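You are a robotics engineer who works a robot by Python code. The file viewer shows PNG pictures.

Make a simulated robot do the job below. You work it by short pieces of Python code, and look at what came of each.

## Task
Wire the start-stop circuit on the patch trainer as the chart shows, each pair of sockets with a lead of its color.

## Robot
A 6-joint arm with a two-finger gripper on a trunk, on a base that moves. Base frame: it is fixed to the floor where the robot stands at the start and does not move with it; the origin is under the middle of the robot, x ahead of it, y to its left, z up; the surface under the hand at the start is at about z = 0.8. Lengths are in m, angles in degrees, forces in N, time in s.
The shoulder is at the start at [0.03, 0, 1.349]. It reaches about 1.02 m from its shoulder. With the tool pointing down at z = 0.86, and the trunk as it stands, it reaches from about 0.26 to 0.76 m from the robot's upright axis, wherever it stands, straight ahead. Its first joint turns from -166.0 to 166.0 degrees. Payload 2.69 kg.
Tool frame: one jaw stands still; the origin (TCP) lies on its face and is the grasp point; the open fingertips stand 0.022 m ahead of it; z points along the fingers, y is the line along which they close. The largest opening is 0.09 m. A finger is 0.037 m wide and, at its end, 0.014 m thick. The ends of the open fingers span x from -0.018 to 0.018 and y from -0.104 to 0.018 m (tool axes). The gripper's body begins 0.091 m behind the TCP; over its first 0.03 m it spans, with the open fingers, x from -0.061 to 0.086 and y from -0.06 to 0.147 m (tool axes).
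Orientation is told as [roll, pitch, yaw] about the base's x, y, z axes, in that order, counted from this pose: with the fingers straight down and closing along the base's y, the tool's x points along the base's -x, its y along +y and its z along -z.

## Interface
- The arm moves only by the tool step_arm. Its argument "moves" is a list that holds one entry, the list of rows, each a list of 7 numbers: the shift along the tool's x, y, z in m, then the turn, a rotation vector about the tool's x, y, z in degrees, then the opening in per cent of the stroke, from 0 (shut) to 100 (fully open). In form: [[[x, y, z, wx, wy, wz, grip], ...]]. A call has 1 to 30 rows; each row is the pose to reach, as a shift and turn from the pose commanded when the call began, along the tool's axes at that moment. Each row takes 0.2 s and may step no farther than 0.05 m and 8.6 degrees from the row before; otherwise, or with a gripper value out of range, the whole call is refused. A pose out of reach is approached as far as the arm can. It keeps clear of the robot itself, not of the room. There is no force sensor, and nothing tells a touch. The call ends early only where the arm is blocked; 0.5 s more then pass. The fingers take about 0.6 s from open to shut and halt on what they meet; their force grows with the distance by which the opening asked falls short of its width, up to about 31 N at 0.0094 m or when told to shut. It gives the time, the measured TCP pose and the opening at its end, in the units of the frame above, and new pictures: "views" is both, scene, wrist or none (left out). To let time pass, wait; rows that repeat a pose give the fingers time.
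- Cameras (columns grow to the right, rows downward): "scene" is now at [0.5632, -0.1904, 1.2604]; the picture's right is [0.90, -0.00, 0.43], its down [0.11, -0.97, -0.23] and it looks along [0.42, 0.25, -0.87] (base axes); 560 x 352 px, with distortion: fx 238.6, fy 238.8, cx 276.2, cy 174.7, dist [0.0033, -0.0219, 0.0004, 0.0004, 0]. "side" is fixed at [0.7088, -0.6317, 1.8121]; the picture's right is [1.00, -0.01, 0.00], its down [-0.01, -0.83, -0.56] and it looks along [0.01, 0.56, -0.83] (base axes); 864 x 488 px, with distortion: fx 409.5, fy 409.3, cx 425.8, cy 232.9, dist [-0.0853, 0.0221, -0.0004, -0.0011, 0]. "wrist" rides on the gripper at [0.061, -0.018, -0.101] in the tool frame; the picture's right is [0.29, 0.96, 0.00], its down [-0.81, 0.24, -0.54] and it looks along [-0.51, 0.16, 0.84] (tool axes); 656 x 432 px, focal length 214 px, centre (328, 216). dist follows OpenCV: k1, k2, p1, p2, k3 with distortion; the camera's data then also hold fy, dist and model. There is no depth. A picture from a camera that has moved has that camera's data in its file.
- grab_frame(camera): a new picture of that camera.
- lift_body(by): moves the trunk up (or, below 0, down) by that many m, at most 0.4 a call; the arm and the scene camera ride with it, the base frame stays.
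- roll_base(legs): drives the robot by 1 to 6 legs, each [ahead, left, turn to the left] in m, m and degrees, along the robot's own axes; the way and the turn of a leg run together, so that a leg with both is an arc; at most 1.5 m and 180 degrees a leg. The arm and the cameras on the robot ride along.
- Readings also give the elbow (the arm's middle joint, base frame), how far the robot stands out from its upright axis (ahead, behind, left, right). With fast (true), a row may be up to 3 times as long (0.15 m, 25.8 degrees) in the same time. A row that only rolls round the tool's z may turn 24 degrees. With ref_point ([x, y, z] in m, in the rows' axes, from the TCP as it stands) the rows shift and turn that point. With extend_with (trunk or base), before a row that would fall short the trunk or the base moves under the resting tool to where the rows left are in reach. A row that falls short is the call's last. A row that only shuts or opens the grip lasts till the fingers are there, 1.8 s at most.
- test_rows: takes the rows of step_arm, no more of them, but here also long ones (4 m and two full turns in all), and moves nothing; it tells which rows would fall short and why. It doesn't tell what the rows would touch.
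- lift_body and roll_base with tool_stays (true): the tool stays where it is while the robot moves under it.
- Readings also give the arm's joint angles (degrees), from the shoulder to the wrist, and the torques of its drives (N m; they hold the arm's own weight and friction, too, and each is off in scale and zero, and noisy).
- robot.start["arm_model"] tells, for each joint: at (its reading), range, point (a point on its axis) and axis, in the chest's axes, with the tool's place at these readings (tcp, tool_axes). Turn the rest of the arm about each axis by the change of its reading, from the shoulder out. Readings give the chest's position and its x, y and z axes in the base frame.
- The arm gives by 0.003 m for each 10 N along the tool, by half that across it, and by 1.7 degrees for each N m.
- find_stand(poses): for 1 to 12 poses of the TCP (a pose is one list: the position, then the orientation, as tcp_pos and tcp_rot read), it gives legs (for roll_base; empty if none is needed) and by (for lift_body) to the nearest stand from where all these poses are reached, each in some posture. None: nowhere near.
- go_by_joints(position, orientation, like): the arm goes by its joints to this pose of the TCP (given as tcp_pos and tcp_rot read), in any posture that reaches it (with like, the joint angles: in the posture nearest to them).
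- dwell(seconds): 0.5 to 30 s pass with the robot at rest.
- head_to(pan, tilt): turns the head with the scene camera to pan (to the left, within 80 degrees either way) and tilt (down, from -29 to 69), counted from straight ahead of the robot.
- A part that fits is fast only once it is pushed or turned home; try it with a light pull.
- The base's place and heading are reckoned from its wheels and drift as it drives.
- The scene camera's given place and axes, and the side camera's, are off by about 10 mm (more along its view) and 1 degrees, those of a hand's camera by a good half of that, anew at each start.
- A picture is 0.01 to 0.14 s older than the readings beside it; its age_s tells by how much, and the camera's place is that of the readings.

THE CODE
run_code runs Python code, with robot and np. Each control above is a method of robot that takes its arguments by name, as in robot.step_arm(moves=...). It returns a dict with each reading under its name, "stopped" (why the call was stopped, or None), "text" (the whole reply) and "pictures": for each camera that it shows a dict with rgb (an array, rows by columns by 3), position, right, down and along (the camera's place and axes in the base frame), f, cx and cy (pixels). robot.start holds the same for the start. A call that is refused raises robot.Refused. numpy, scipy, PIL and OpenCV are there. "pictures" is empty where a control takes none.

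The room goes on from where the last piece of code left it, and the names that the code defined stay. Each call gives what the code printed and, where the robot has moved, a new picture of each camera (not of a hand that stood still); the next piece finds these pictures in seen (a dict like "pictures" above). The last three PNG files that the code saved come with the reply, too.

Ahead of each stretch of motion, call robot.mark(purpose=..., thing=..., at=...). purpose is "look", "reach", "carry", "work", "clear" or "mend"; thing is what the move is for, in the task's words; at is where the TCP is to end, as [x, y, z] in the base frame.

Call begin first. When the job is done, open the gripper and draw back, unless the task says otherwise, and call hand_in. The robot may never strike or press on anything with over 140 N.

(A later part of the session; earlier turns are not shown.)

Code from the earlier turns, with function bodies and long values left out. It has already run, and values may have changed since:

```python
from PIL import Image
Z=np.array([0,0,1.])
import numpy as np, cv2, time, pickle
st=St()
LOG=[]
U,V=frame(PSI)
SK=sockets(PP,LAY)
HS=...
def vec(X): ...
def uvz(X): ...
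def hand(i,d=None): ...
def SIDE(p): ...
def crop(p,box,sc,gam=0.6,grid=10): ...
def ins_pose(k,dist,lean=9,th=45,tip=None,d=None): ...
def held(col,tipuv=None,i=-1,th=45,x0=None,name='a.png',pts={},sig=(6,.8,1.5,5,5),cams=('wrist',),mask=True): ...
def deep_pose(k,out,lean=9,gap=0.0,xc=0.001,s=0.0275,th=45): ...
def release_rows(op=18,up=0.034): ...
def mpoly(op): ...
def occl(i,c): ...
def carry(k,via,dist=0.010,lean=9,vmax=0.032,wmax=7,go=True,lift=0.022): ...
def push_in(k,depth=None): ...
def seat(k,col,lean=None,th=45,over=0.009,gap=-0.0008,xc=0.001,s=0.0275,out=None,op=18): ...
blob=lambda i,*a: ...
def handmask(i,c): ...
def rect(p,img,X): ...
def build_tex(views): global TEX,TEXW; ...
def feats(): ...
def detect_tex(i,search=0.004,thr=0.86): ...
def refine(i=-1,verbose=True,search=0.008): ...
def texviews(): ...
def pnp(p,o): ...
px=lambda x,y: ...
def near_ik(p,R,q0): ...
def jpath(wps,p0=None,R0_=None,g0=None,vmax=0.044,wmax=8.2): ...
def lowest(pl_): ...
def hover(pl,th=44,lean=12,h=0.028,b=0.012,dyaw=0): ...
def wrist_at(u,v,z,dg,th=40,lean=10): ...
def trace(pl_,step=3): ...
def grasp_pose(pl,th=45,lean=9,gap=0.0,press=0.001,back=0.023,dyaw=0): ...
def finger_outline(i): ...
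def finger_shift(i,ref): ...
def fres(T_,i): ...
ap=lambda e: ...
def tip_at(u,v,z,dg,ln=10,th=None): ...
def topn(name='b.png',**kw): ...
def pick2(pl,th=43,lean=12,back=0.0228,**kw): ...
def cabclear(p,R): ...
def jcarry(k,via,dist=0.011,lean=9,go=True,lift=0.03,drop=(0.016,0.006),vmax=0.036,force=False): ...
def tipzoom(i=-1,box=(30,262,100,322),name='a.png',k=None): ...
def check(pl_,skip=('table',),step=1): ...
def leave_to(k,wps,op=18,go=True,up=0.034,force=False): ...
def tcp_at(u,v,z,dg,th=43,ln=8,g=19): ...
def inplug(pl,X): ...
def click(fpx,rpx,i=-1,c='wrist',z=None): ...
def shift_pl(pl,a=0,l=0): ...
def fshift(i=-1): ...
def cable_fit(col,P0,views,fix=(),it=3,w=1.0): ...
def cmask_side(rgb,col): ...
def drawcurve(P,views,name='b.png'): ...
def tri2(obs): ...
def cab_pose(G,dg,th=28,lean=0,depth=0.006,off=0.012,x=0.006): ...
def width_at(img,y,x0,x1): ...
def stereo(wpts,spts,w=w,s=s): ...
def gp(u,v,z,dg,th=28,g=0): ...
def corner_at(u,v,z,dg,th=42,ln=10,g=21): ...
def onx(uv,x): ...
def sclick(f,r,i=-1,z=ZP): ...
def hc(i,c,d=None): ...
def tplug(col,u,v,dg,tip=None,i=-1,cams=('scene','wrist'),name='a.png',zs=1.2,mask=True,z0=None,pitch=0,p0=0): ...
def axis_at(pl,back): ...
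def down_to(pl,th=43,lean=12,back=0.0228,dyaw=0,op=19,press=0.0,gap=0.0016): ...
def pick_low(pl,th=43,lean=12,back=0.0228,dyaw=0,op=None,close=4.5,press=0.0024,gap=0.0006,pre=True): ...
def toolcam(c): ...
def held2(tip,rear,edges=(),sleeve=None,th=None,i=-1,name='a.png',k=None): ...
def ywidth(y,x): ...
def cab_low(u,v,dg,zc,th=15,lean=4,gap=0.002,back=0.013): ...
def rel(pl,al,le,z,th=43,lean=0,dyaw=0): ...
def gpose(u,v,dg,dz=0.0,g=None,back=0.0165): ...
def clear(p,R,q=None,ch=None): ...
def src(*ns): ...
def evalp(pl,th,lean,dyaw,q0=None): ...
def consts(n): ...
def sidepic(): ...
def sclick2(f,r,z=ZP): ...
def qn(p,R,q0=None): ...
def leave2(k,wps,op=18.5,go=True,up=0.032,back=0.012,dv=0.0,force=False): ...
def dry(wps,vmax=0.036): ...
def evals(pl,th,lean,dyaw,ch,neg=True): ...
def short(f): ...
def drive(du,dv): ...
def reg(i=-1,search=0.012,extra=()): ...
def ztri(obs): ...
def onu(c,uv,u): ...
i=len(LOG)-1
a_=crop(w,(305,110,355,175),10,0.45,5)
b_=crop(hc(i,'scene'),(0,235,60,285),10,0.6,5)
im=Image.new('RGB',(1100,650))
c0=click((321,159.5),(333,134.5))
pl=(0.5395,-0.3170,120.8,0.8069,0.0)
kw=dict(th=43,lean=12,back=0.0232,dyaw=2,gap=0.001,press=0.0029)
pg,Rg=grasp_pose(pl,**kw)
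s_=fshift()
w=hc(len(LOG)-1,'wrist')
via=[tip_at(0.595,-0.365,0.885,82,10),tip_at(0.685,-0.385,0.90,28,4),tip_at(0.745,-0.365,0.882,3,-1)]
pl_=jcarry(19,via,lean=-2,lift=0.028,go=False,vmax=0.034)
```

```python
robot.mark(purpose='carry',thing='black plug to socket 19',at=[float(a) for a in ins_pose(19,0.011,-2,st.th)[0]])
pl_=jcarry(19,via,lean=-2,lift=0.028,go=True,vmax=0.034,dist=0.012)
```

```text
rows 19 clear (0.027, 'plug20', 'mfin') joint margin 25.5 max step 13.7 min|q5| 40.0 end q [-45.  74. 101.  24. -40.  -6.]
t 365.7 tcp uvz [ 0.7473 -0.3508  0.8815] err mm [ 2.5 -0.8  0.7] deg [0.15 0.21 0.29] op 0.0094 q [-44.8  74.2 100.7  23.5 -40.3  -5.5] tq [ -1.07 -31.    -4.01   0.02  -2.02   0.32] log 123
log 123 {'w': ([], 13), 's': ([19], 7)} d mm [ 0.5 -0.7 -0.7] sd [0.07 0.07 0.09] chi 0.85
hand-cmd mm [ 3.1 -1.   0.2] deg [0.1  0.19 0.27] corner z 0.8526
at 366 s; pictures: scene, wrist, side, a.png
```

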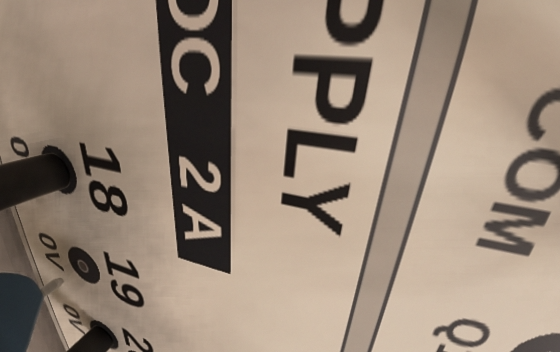

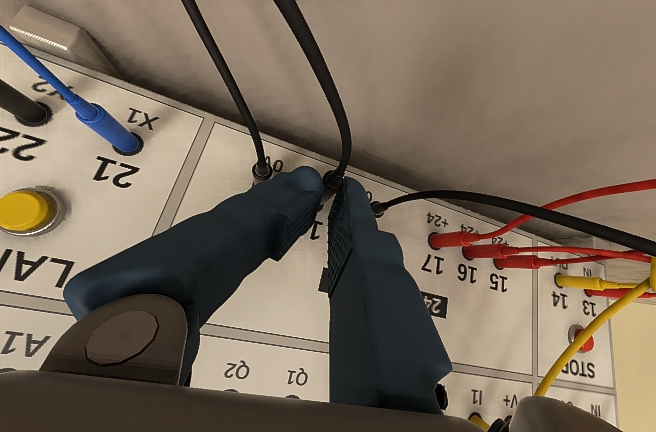

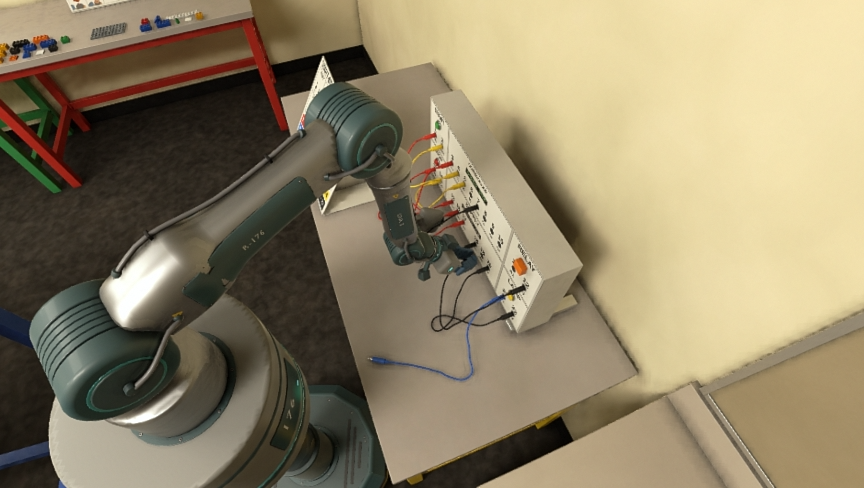

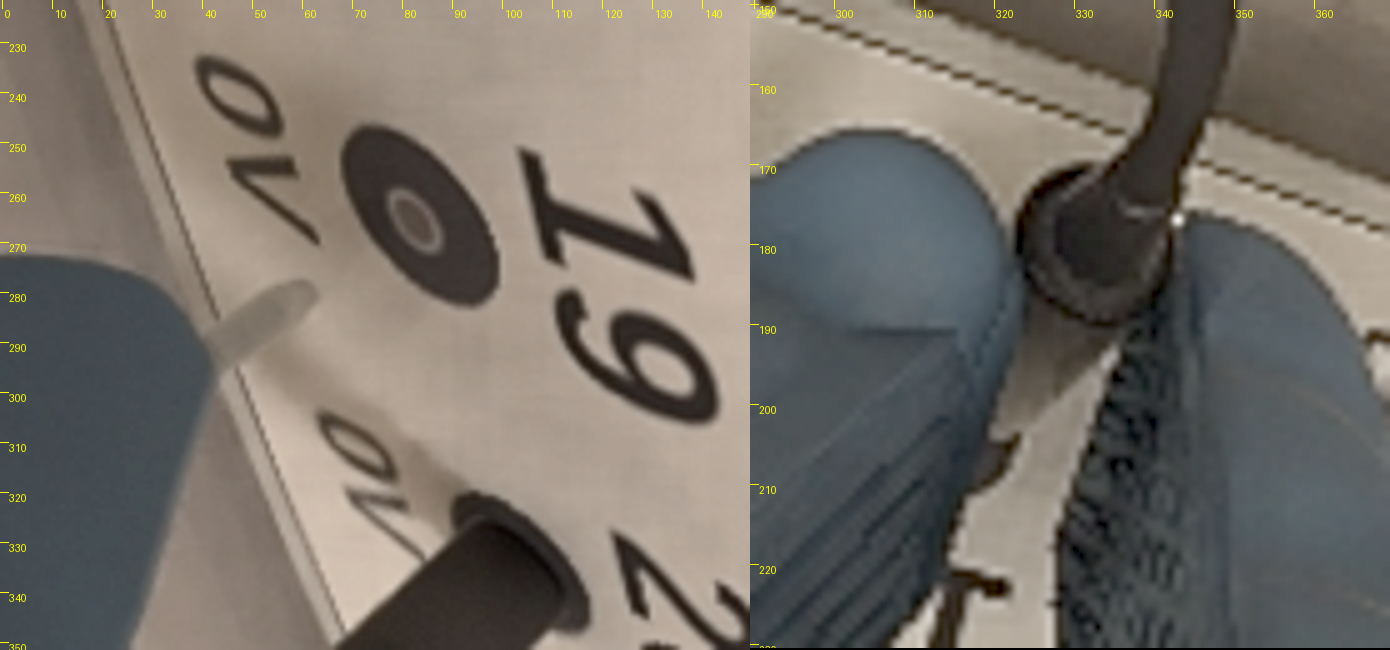

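```python
print(fshift())
x=held2(np.array((62.5,278.7)),(332.4,180.3),[(327.5,198.7),(332.5,193.8)],(338.7,172),th=43,k=19,name='b.png')
e=vec(hand(len(LOG)-1)[0]+hand(len(LOG)-1)[1]@st.tip-SK[19])
robot.mark(purpose='work',thing='black plug into socket 19',at=[float(a) for a in st.p+0.016*U])
if np.abs(e[1:]).max()<0.002: push_in(19,0.008)
```

```text
scene shift (array([ 1.0894, -0.1483]), np.float64(0.1743562201662756))
[ 1.0894 -0.1483]
held x [-0.7 -0.2  3.9 -1.6 -4.8] sd [0.2 0.1 0.2 0.4 0.4] res [-0.  -0.1 -0.6 -0.4  0.7  0.3  0.1 -0.5] room 0.011 dir [1.    0.012 0.005]
tip - 19 [-7.8 -0.3 -0. ]
tip - socket mm [-7.8 -0.3 -0. ] dir [1.    0.012 0.005]
t 367.2 tcp uvz [ 0.7622 -0.3483  0.8816] err mm [-0.1  0.8  0.6] deg [0.17 0.12 0.09] op 0.0087 q [-44.4  74.5  98.   25.1 -37.9  -7.2] tq [ -0.62 -31.78  -6.2    0.07  -2.97   0.35] log 124
log 124 {'w': ([], 8), 's': ([], 5)} d mm [ 1.  -1.2 -0.5] sd [0.1  0.1  0.11] chi 1.38
hand-cmd mm [ 0.2 -1.   0.5] deg [0.15 0.14 0.08] corner z 0.8531
tip - socket mm [ 6.6 -0.1  0.3] dir [ 1.    -0.003  0.001]
room mm 11.0
at 367 s; pictures: scene, wrist, side, b.png, a.png
```

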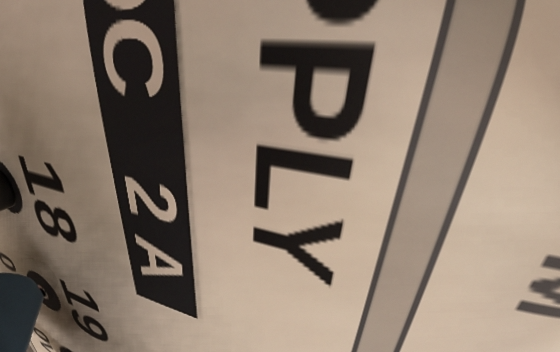

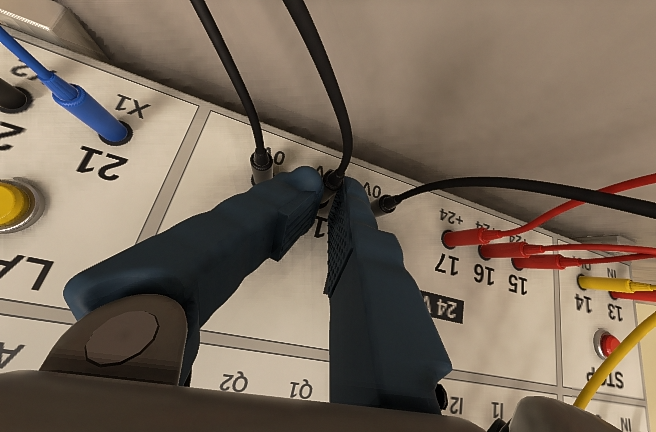

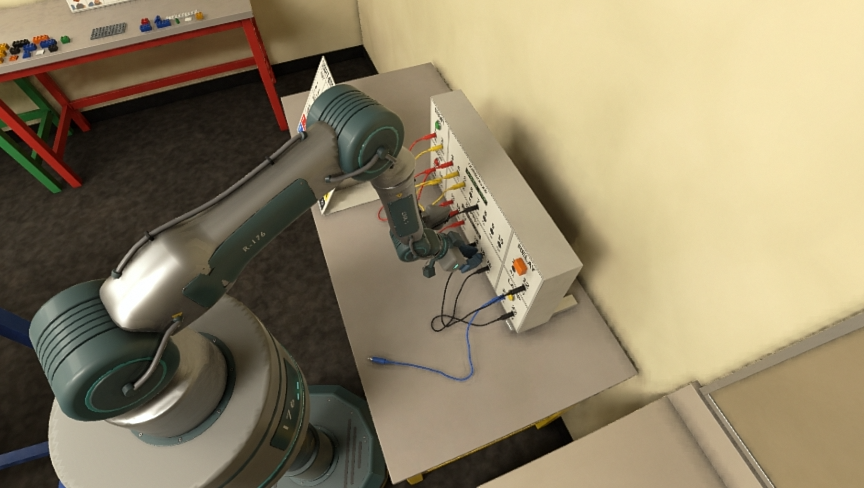

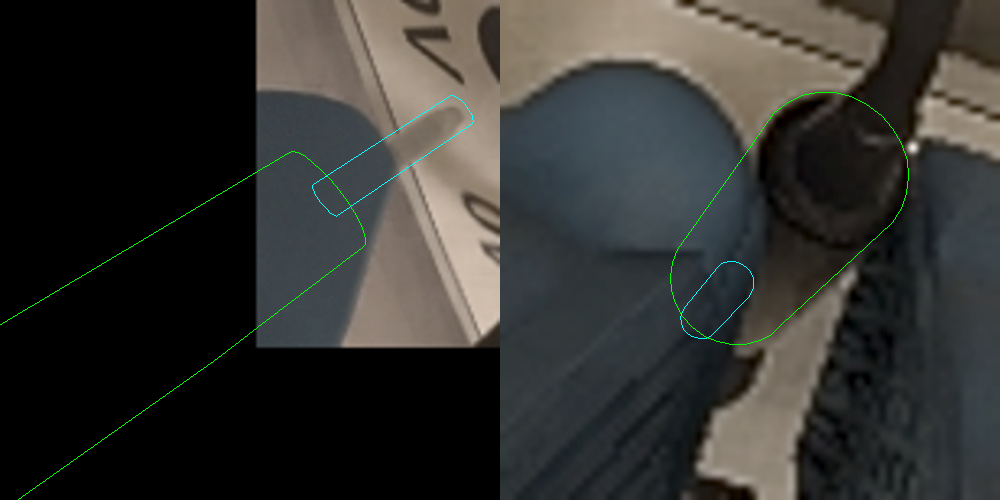

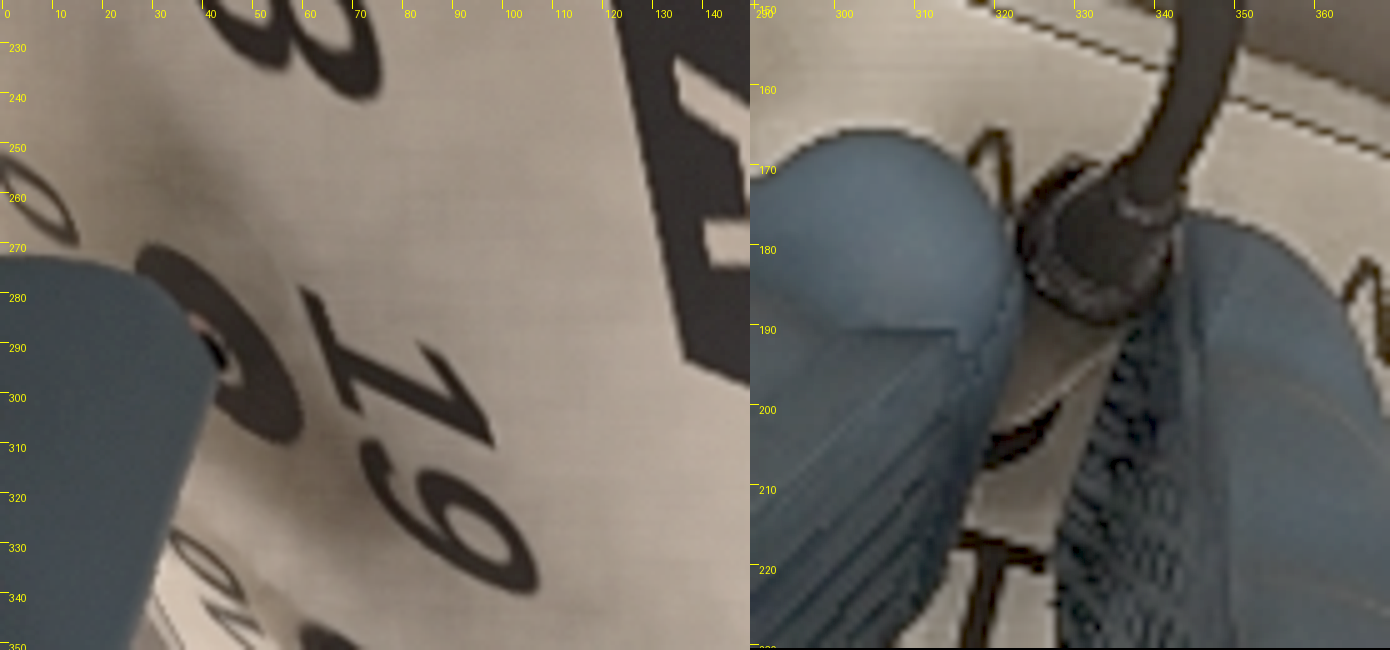

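```python
robot.mark(purpose='work',thing='press the black plug home in socket 19',at=[float(a) for a in deep_pose(19,0,lean=0.5)[0]])
seat(19,'k',lean=0.5,th=45,op=17.5)
```

```text
tip - socket mm [ 6.6 -0.1  0.3] dir [ 1.    -0.003  0.001]
rows 13 clear (0.009, 'plug20', 'mfin') joint margin 41.4 max step 2.0 min|q5| 38.0 end q [-45.  76.  97.  28. -39.  -4.]
t 370.9 tcp uvz [ 0.7608 -0.3505  0.8701] err mm [ 2.9 -0.1  0.1] deg [-0.04  0.38  0.55] op 0.0107 q [-45.1  76.1  96.8  28.  -38.7  -4.1] tq [  1.07 -30.95  -1.67   0.99  -1.99   0.48] log 125
log 125 {'w': ([], 9), 's': ([], 4)} d mm [ 0.9 -0.2 -0.3] sd [0.1 0.1 0.1] chi 1.21
hand-cmd mm [ 3.9 -0.2  0.2] deg [-0.09  0.4   0.47] corner z 0.842
  edges {'scene': 27, 'wrist': 29} median px 0.19 sd [0.1 0.3 0.3 0.1 0.1]
socket 19 gap mm 0.2 pitch,yaw [-0.3 -3.2] off [-0.5 -0.8]
at 371 s; pictures: scene, wrist, side, a.png
```

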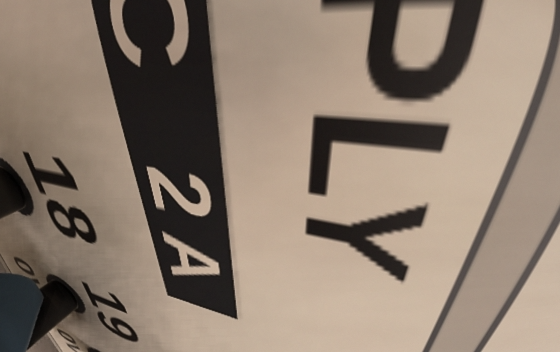

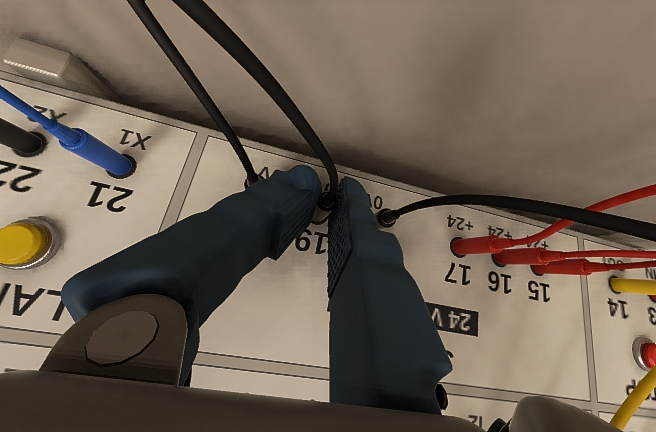

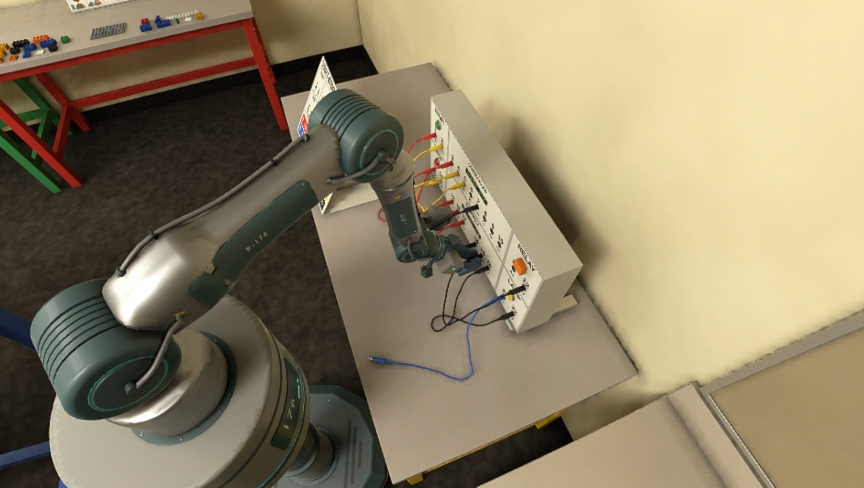

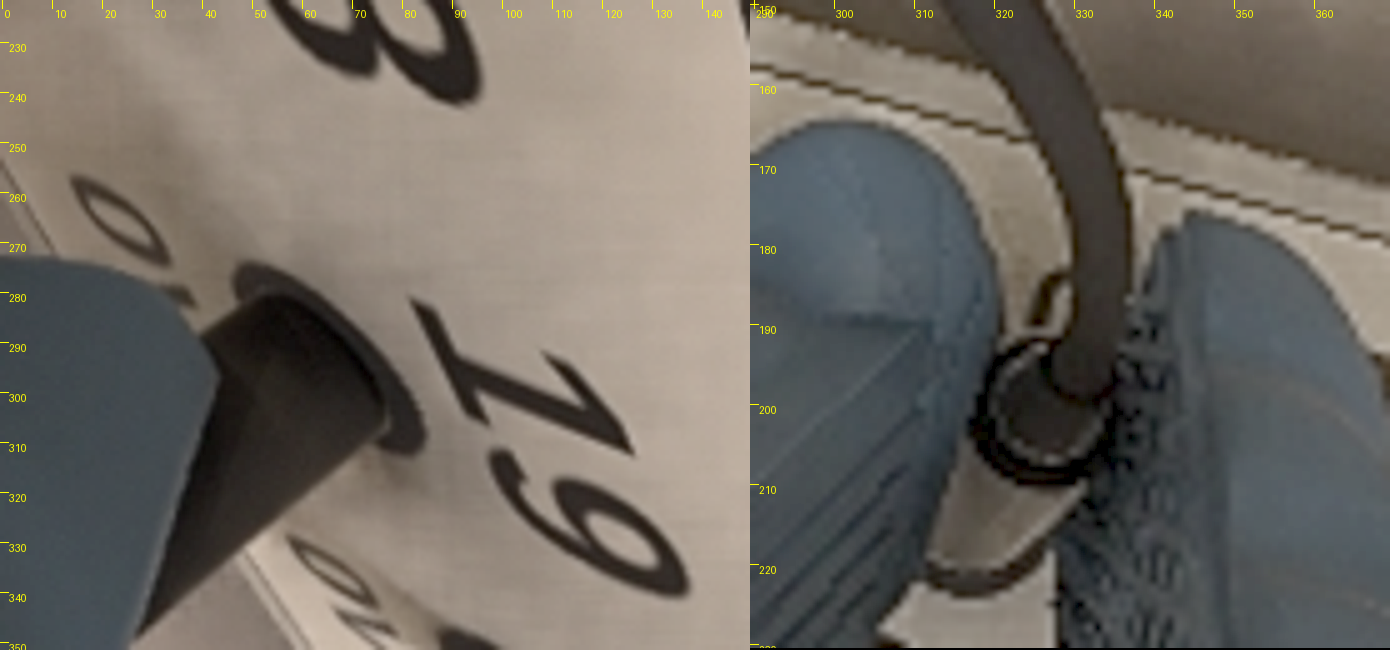

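```python
ims=[robot.grab_frame(camera='side')['pictures']['side'] for _ in range(5)]
sd=dict(SIDE(ims[0]));sd['rgb']=np.mean([p['rgb'] for p in ims],0).astype(np.uint8)
crop(sd,(380,170,500,290),9,0.6,10).save('a.png')
print(uvz(st.p+HS[5:8,:3]@st.R.T).round(3))
```

```text
[[ 0.646 -0.261  0.986]
 [ 0.677 -0.267  0.978]
 [ 0.707 -0.273  0.97 ]]
at 371 s; pictures: a.png
```

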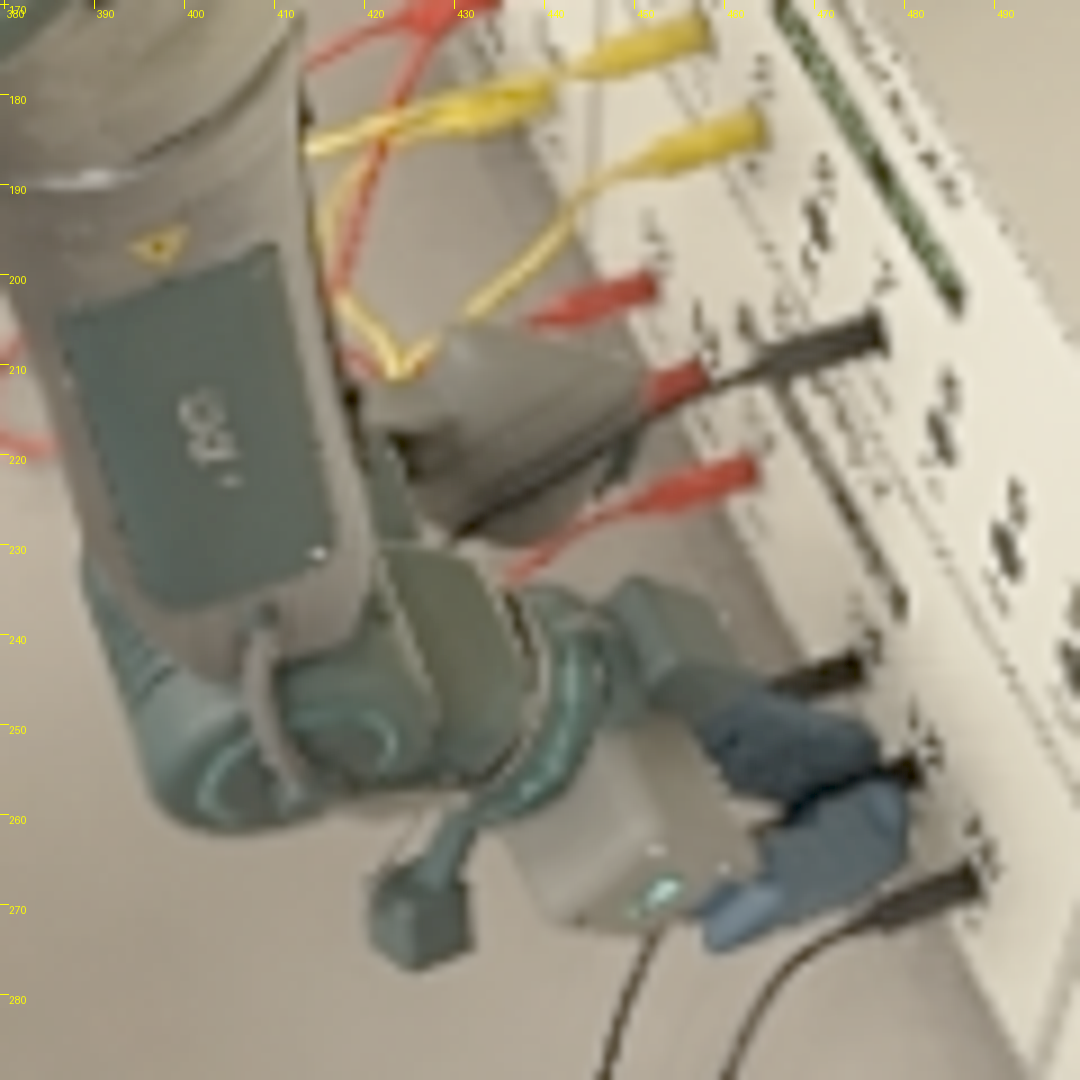

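```python
bb=sclick2((372.3,358.7),(385,360.7))
ph,Rh=hover(bb,th=41,lean=12,h=0.028,b=0.006,dyaw=-12)
print(uvz(ph).round(3))
wps=[tcp_at(0.655,-0.36,0.935,6,45,2),tcp_at(0.555,-0.42,0.975,55,44,8,20),tcp_at(0.475,-0.49,0.95,112,42,11,22),(ph+0.035*Z,Rh,23),(ph,Rh,23)]
pl_=leave2(19,wps,op=17.5,back=0.024,up=0.028,dv=0.0,go=False);trace(pl_,2)
```

```text
[  0.437  -0.5   150.067] 0.032
[ 0.461 -0.517  0.855]
rows 20 clear (0.048, 'table', 'mfin') joint margin 7.2 max step 20.8 min|q5| 44.0 end q [ -15.   77.  101. -156.  -44.   19.]
lowest finger z 0.873 first rows [[0.758, -0.349, 0.87], [0.745, -0.347, 0.887], [0.712, -0.358, 0.911]]
0 [ 0.758 -0.35   0.87 ] [-45.  76.  97.  28. -39.  -4.] (0.004, 'plug20', 'mfin')
2 [ 0.745 -0.347  0.887] [-46.  74. 101.  28. -40.  -3.] (0.025, 'plug20', 'mfin')
4 [ 0.673 -0.364  0.929] [-47.  67. 118.  21. -50.   5.] (0.1, 'plug7', 'ffin')
6 [ 0.63  -0.364  0.944] [-42.  63. 126.   2. -51.   4.] (0.11, 'chest', 'wrist')
8 [ 0.605 -0.404  0.957] [-29.  61. 130. -24. -51.   0.] (0.094, 'chest', 'wrist')
10 [ 0.57  -0.423  0.971] [-19.  60. 132. -49. -51.  -2.] (0.088, 'chest', 'wrist')
12 [ 0.529 -0.414  0.98 ] [-16.  60. 132. -69. -50.  -2.] (0.065, 'chest', 'head')
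14 [ 0.496 -0.422  0.98 ] [-13.  60. 128. -91. -48.   4.] (0.056, 'chest', 'head')
16 [ 0.479 -0.453  0.966] [ -11.   62.  122. -114.  -45.   12.] (0.072, 'chest', 'head')
18 [ 0.475 -0.49   0.95 ] [ -11.   63.  116. -133.  -44.   16.] (0.083, 'chest', 'head')
20 [ 0.464 -0.508  0.926] [ -13.   67.  111. -148.  -44.   18.] (0.093, 'chest', 'head')
22 [ 0.462 -0.517  0.872] [ -15.   74.  103. -157.  -45.   19.] (0.065, 'table', 'mfin')
23 [ 0.461 -0.517  0.855] [ -15.   77.  101. -156.  -44.   19.] (0.048, 'table', 'mfin')
at 371 s; pictures: none, as the robot has not moved
```

```python
wps=[tcp_at(0.66,-0.36,0.935,6,45,2),tcp_at(0.57,-0.42,0.975,55,44,8,20),tcp_at(0.485,-0.49,0.95,112,42,11,22),(ph+0.035*Z,Rh,23),(ph,Rh,23)]
robot.mark(purpose='reach',thing='blue lead for 9-21, second plug',at=[float(a) for a in ph])
pl_=leave2(19,wps,op=17.5,back=0.024,up=0.028,dv=-0.002,go=True)
```

```text
rows 20 clear (0.048, 'table', 'mfin') joint margin 7.2 max step 20.9 min|q5| 44.0 end q [ -15.   77.  101. -156.  -44.   19.]
lowest finger z 0.872 first rows [[0.758, -0.349, 0.87], [0.745, -0.349, 0.887], [0.712, -0.36, 0.911]]
t 376.7 tcp uvz [ 0.4613 -0.5163  0.8556] err mm [0.3 0.3 0.7] deg [0.06 0.21 0.31] op 0.0211 q [ -16.    76.4  101.9 -156.5  -44.    18.9] tq [ -0.45 -27.83  -1.56   0.31  -2.08   0.45] log 126
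log 126 {'w': ([], 0), 's': ([], 0)} d mm [0. 0. 0.] sd [0.7 0.7 0.7] chi None
hand-cmd mm [0.6 0.3 1.2] deg [0.03 0.19 0.33] corner z 0.8289
at 377 s; pictures: scene, wrist, side
```

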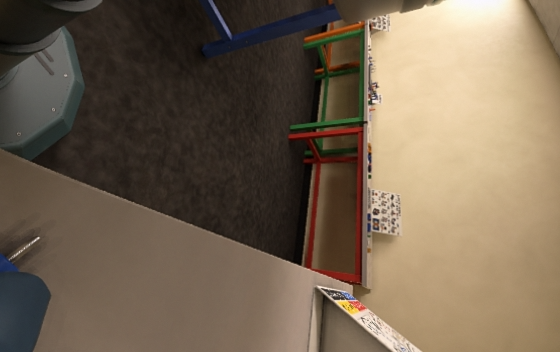

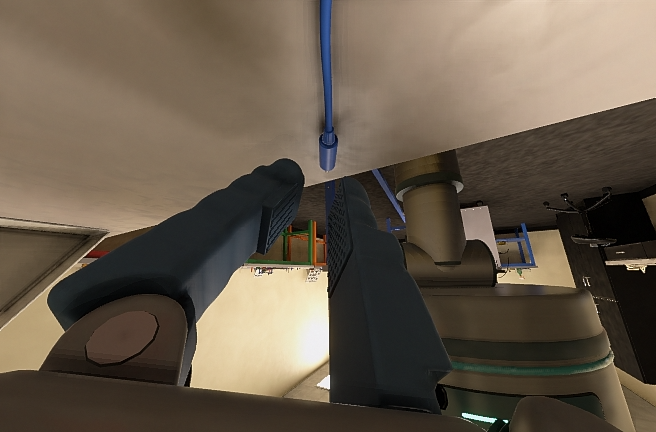

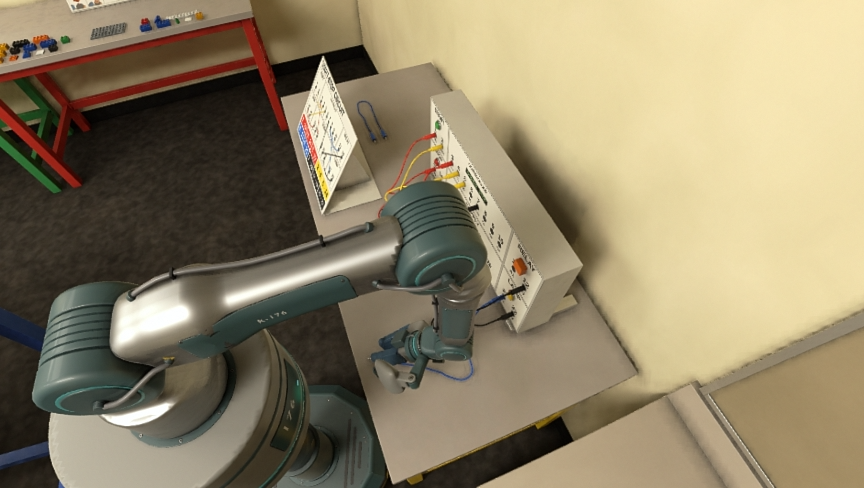

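```python
c0=click((326.5,164),(328.5,139));print(c0)
pl=tplug('b',*c0,cams=('wrist',),zs=0.05,name='b.png')
kw=dict(th=41,lean=12,back=0.0232,dyaw=-11,gap=0.002,press=0.0029)
pg,Rg=grasp_pose(pl,**kw)
robot.mark(purpose='reach',thing='blue lead for 9-21, second plug',at=[float(a) for a in pg])
if np.hypot(pl[0]-bb[0],pl[1]-bb[1])<0.006 and abs(pl[2]-bb[2])<4: pick2(pl,op=23,**kw)
```

```text
click len 0.0325
(np.float64(0.43486001553412057), np.float64(-0.4983794864599326), 147.79425689198365)
  edges {'wrist': 30} median px 0.5 sd [0.6 0.4 0.5 0.1 0.1]
plug u,v,dir,z,pitch [  0.4518  -0.5098 159.1204   0.8066   0.0003] moved [ 17.  -11.4  11.3  -0.    0. ]
at 377 s; pictures: b.png
```

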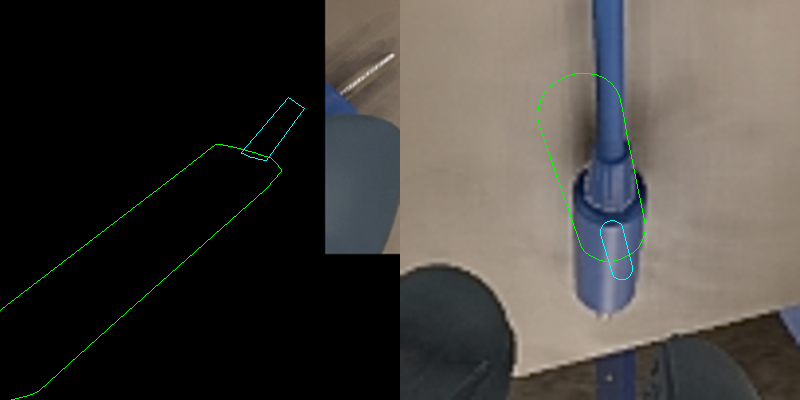

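```python
pl=tplug('b',c0[0]+0.001,c0[1]-0.0007,c0[2],cams=('wrist',),zs=0.05,name='b.png',mask=False)
```

```text
edges {'wrist': 74} median px 0.2 sd [0.2 0.1 0.2 0.1 0.1]
plug u,v,dir,z,pitch [  0.4353  -0.499  148.8268   0.8066  -0.0032] moved [-0.6  0.1  1.   0.  -0. ]
at 377 s; pictures: b.png
```

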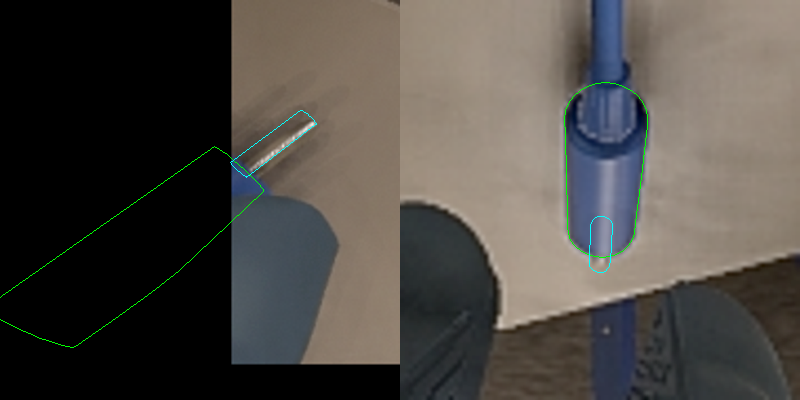

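```python
kw=dict(th=42,lean=12,back=0.0232,dyaw=-10.5,gap=0.002,press=0.0029)
pg,Rg=grasp_pose(pl,**kw)
robot.mark(purpose='reach',thing='blue lead for 9-21, second plug',at=[float(a) for a in pg])
pick2(pl,op=23,**kw)
```

```text
rows 6 clear (0.016, 'table', 'mfin') joint margin 8.4 max step 1.8 min|q5| 44.0 end q [ -16.   82.   98. -155.  -44.   18.]
t 378.7 tcp uvz [ 0.4555 -0.5147  0.8249] err mm [ 1.1 -1.2  1.2] deg [ 0.18 -0.14  0.23] op 0.0083 q [ -15.9   80.7   98.9 -155.   -43.3   17.3] tq [  0.06 -25.62  -1.5   -0.36  -1.53   0.43] log 127
log 127 {'w': ([], 0), 's': ([], 0)} d mm [0. 0. 0.] sd [0.7 0.7 0.7] chi None
hand-cmd mm [ 2.2 -0.2  1.4] deg [ 0.22 -0.14  0.17] corner z 0.7978
at 379 s; pictures: scene, wrist, side, a.png
```

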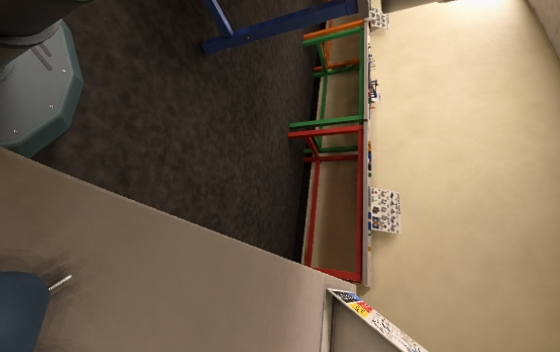

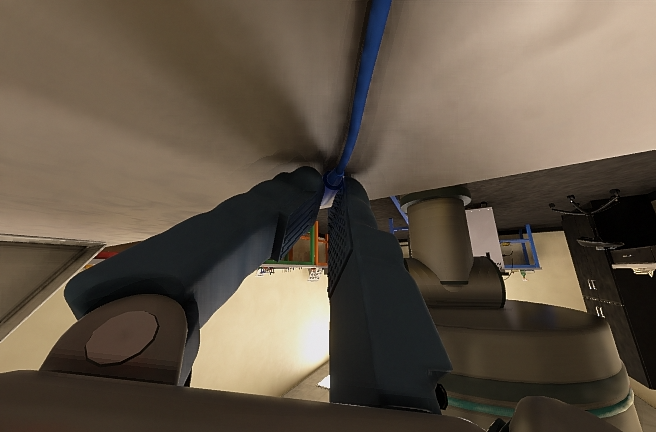

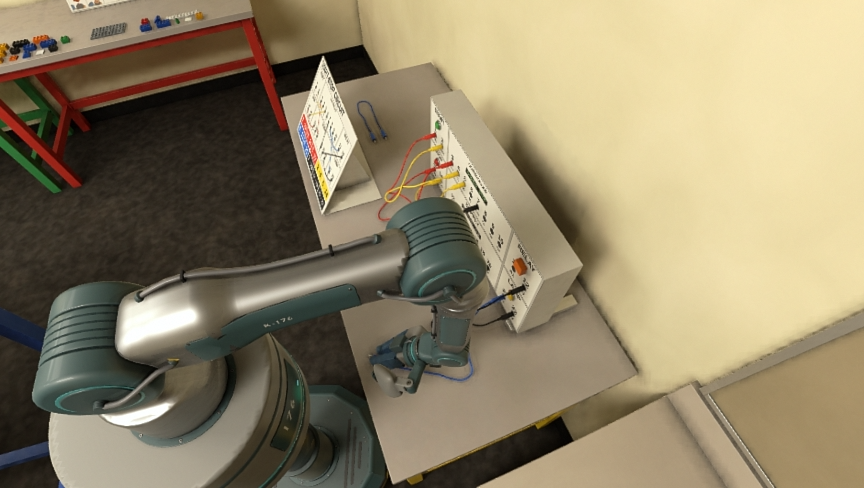

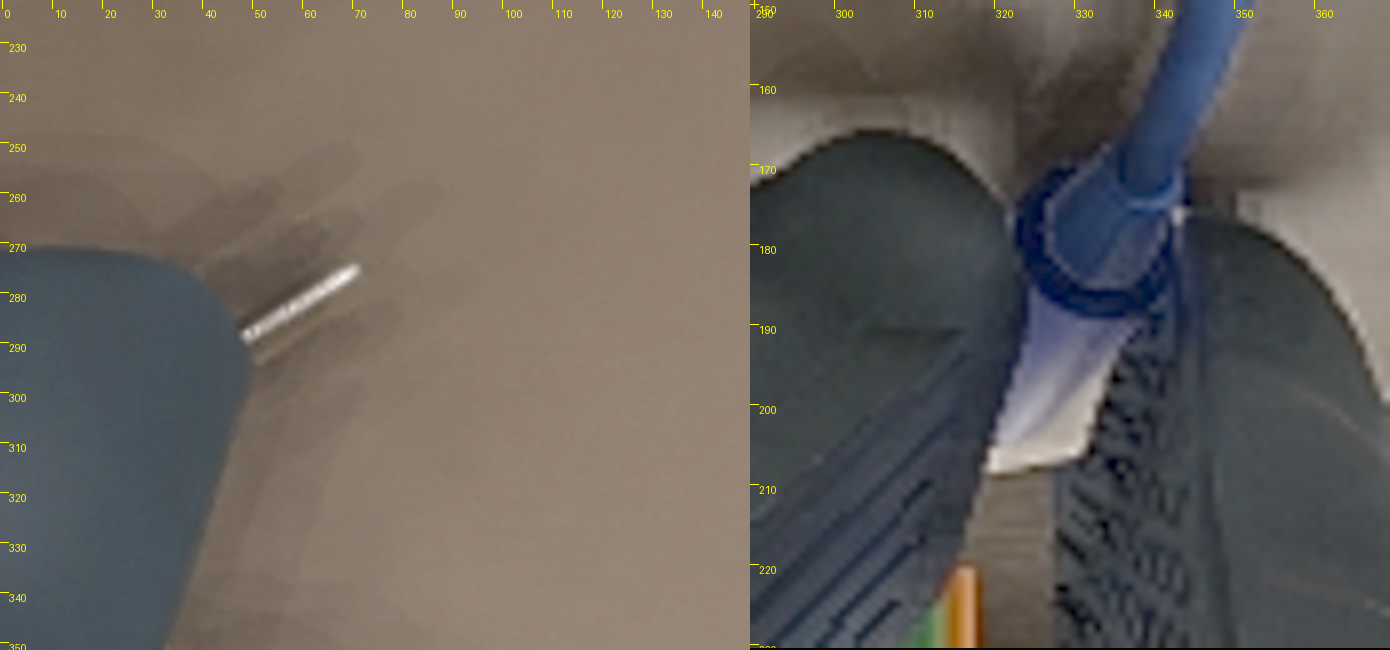

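```python
s_=fshift()
x=held2(np.array((72.8,275.8))-s_,(332.4,179.8),[(328.8,199.8),(333,194.5)],(339,171),th=42,name='b.png')
via=[tip_at(0.495,-0.495,0.93,108,11),tip_at(0.605,-0.455,1.02,52,8),tip_at(0.71,-0.40,1.035,10,6)]
pl_=jcarry(9,via,lean=6,lift=0.03,go=False,vmax=0.036);trace(pl_,2)
robot.mark(purpose='carry',thing='blue plug to socket 9',at=[float(a) for a in ins_pose(9,0.011,6,st.th)[0]])
if abs(st.hx[4])<8 and abs(st.hx[3])<6: pl_=jcarry(9,via,lean=6,lift=0.03,go=True,vmax=0.036,dist=0.012)
```

```text
scene shift (array([ 8.9088, -2.3494]), np.float64(0.19433451154981957))
held x [-0.7  0.   4.2 -0.1 -3.2] sd [0.2 0.1 0.2 0.4 0.4] res [-0.  -0.  -0.1  0.1 -0.1 -0.4  0.5 -0.6] room 0.0099 dir [-0.707  0.707 -0.015]
rows 21 clear (0.034, 'table', 'mfin') joint margin 8.6 max step 13.8 min|q5| 31.0 end q [-40.  54. 114.  13. -31.   5.]
0 [ 0.454 -0.514  0.842] [ -16.   79.  100. -155.  -44.   18.] (0.034, 'table', 'mfin')
2 [ 0.473 -0.525  0.901] [ -11.   71.  106. -150.  -45.   19.] (0.094, 'table', 'mfin')
4 [ 0.499 -0.535  0.941] [  -6.   65.  110. -140.  -46.   20.] (0.11, 'chest', 'head')
6 [ 0.517 -0.503  0.987] [  -6.   59.  118. -122.  -46.   18.] (0.105, 'chest', 'head')
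8 [ 0.531 -0.479  1.019] [  -7.   53.  127. -102.  -45.   14.] (0.085, 'chest', 'head')
10 [ 0.554 -0.475  1.035] [ -8.  50. 132. -81. -44.  10.] (0.084, 'chest', 'head')
12 [ 0.594 -0.485  1.039] [-11.  48. 133. -62. -43.   9.] (0.112, 'chest', 'head')
14 [ 0.639 -0.463  1.044] [-20.  47. 133. -37. -42.   9.] (0.101, 'plug12', 'mfin')
16 [ 0.665 -0.413  1.051] [-33.  47. 131.  -9. -40.   9.] (0.108, 'relay', 'mfin')
18 [ 0.709 -0.383  1.039] [-40.  50. 122.  11. -35.   7.] (0.082, 'trainer', 'mfin')
20 [ 0.746 -0.373  1.024] [-40.  54. 114.  13. -31.   5.] (0.045, 'trainer', 'mfin')
rows 21 clear (0.034, 'table', 'mfin') joint margin 8.6 max step 13.8 min|q5| 31.0 end q [-40.  54. 114.  13. -31.   5.]
t 383.4 tcp uvz [ 0.7458 -0.3732  1.0248] err mm [ 0.7 -0.4  1.1] deg [0.16 0.06 0.35] op 0.0083 q [-39.8  53.2 114.7  12.6 -31.2   5.3] tq [ -0.34 -29.3   -6.13   0.2   -2.1    0.3 ] log 128
log 128 {'w': ([11, 6], 27), 's': ([8, 9, 10], 9)} d mm [ 0.8 -0.9 -0.3] sd [0.05 0.05 0.06] chi 0.56
hand-cmd mm [ 2.9 -1.3  1.6] deg [ 0.15 -0.05  0.39] corner z 0.9973
at 384 s; pictures: scene, wrist, side, b.png, a.png
```

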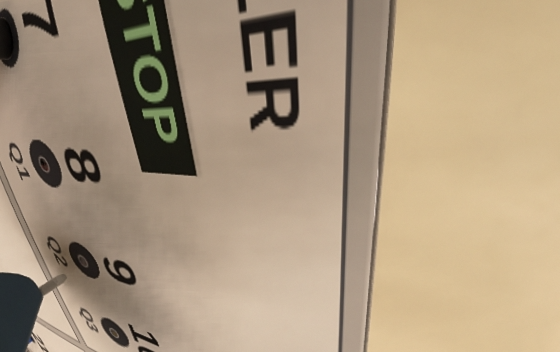

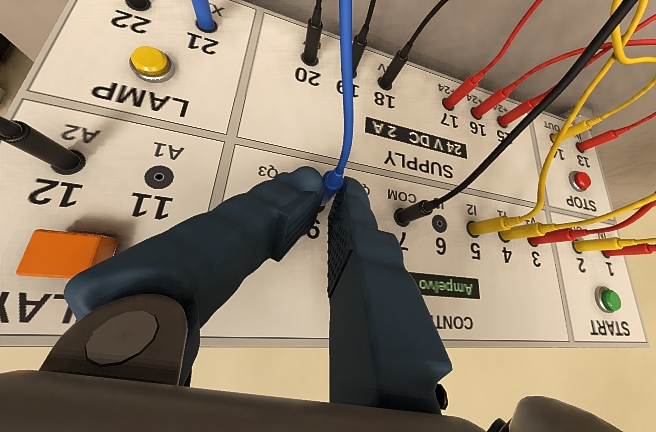

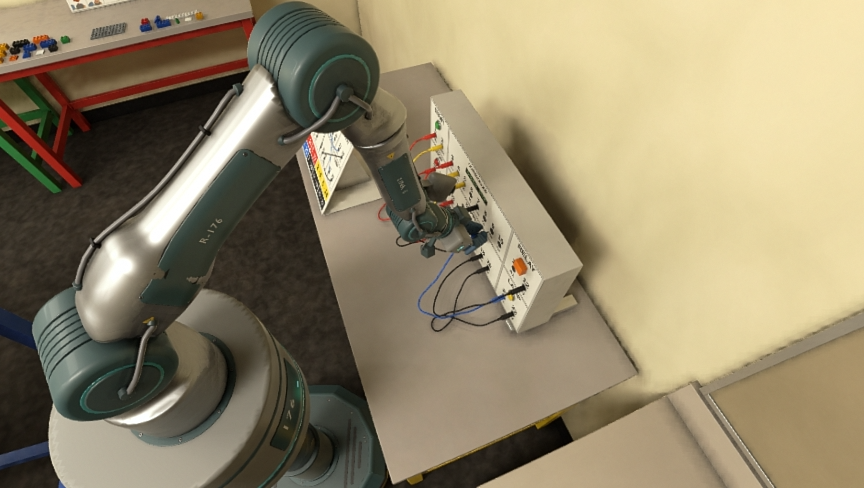

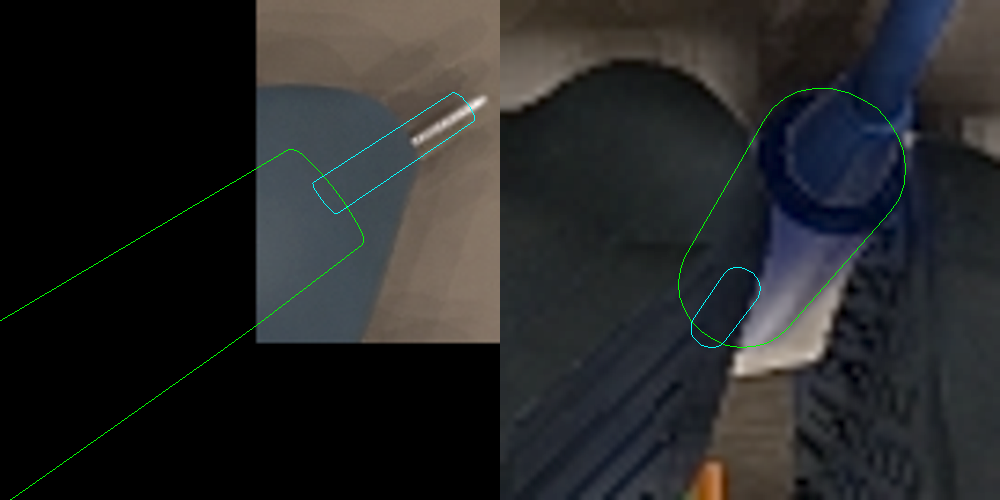

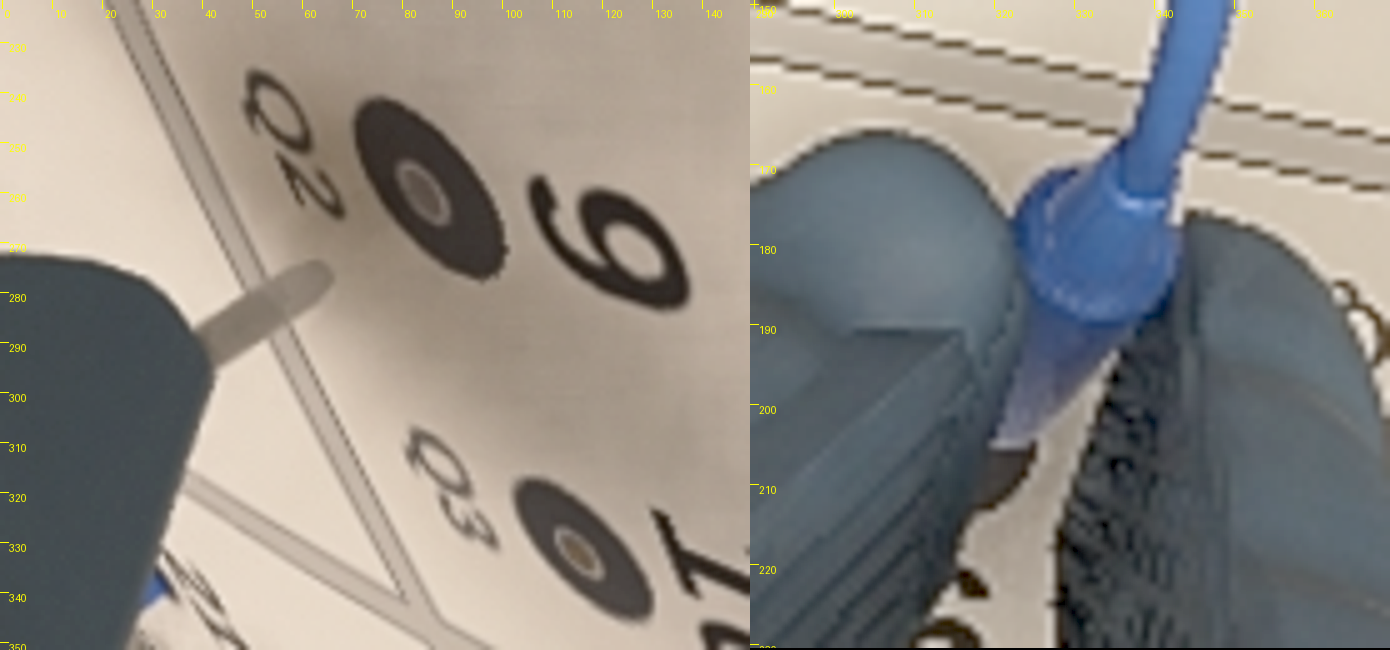

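```python
print(fshift())
held('b',(65.7,274.7),th=42,x0=st.hx,pts={9:SK[9]},name='b.png',mask=False)
e=vec(hand(len(LOG)-1)[0]+hand(len(LOG)-1)[1]@st.tip-SK[9])
robot.mark(purpose='work',thing='blue plug into socket 9',at=[float(a) for a in st.p+0.016*U])
if np.abs(e[1:]).max()<0.0025 and abs(st.hx[4]+3)<3: push_in(9,0.008)
```

```text
scene shift (array([-0.1304, -0.0588]), np.float64(0.11136657116964646))
[-0.1304 -0.0588]
  edges {'wrist': 37} median px 0.24 sd [0.1 0.1 0.2 0.5 0.2]
held x [ 0.3  0.4  3.6  0.2 -3. ] tip [-0.0167 -0.0067  0.0391] world tip [ 0.787  -0.3764  1.0071] dir [0.9999 0.0111 0.0061]
tip - 9 [-8.  -0.4  1.3]
tip - socket mm [-8.  -0.4  1.3] dir [1.    0.011 0.006]
t 385.1 tcp uvz [ 0.7625 -0.3731  1.0233] err mm [-0.2 -1.2  0.7] deg [0.19 0.12 0.35] op 0.0083 q [-39.4  54.2 111.6  14.2 -28.5   3.9] tq [  0.79 -31.2   -7.45   0.06  -2.99   0.41] log 129
log 129 {'w': ([11, 6], 27), 's': ([], 4)} d mm [ 0.4 -0.5 -0.1] sd [0.07 0.07 0.06] chi 0.76
hand-cmd mm [ 0.8 -1.4  1. ] deg [0.17 0.1  0.25] corner z 0.9956
tip - socket mm [ 7.4 -0.2 -0.7] dir [ 1.    -0.002 -0.003]
room mm 10.8
at 385 s; pictures: scene, wrist, side, b.png, a.png
```

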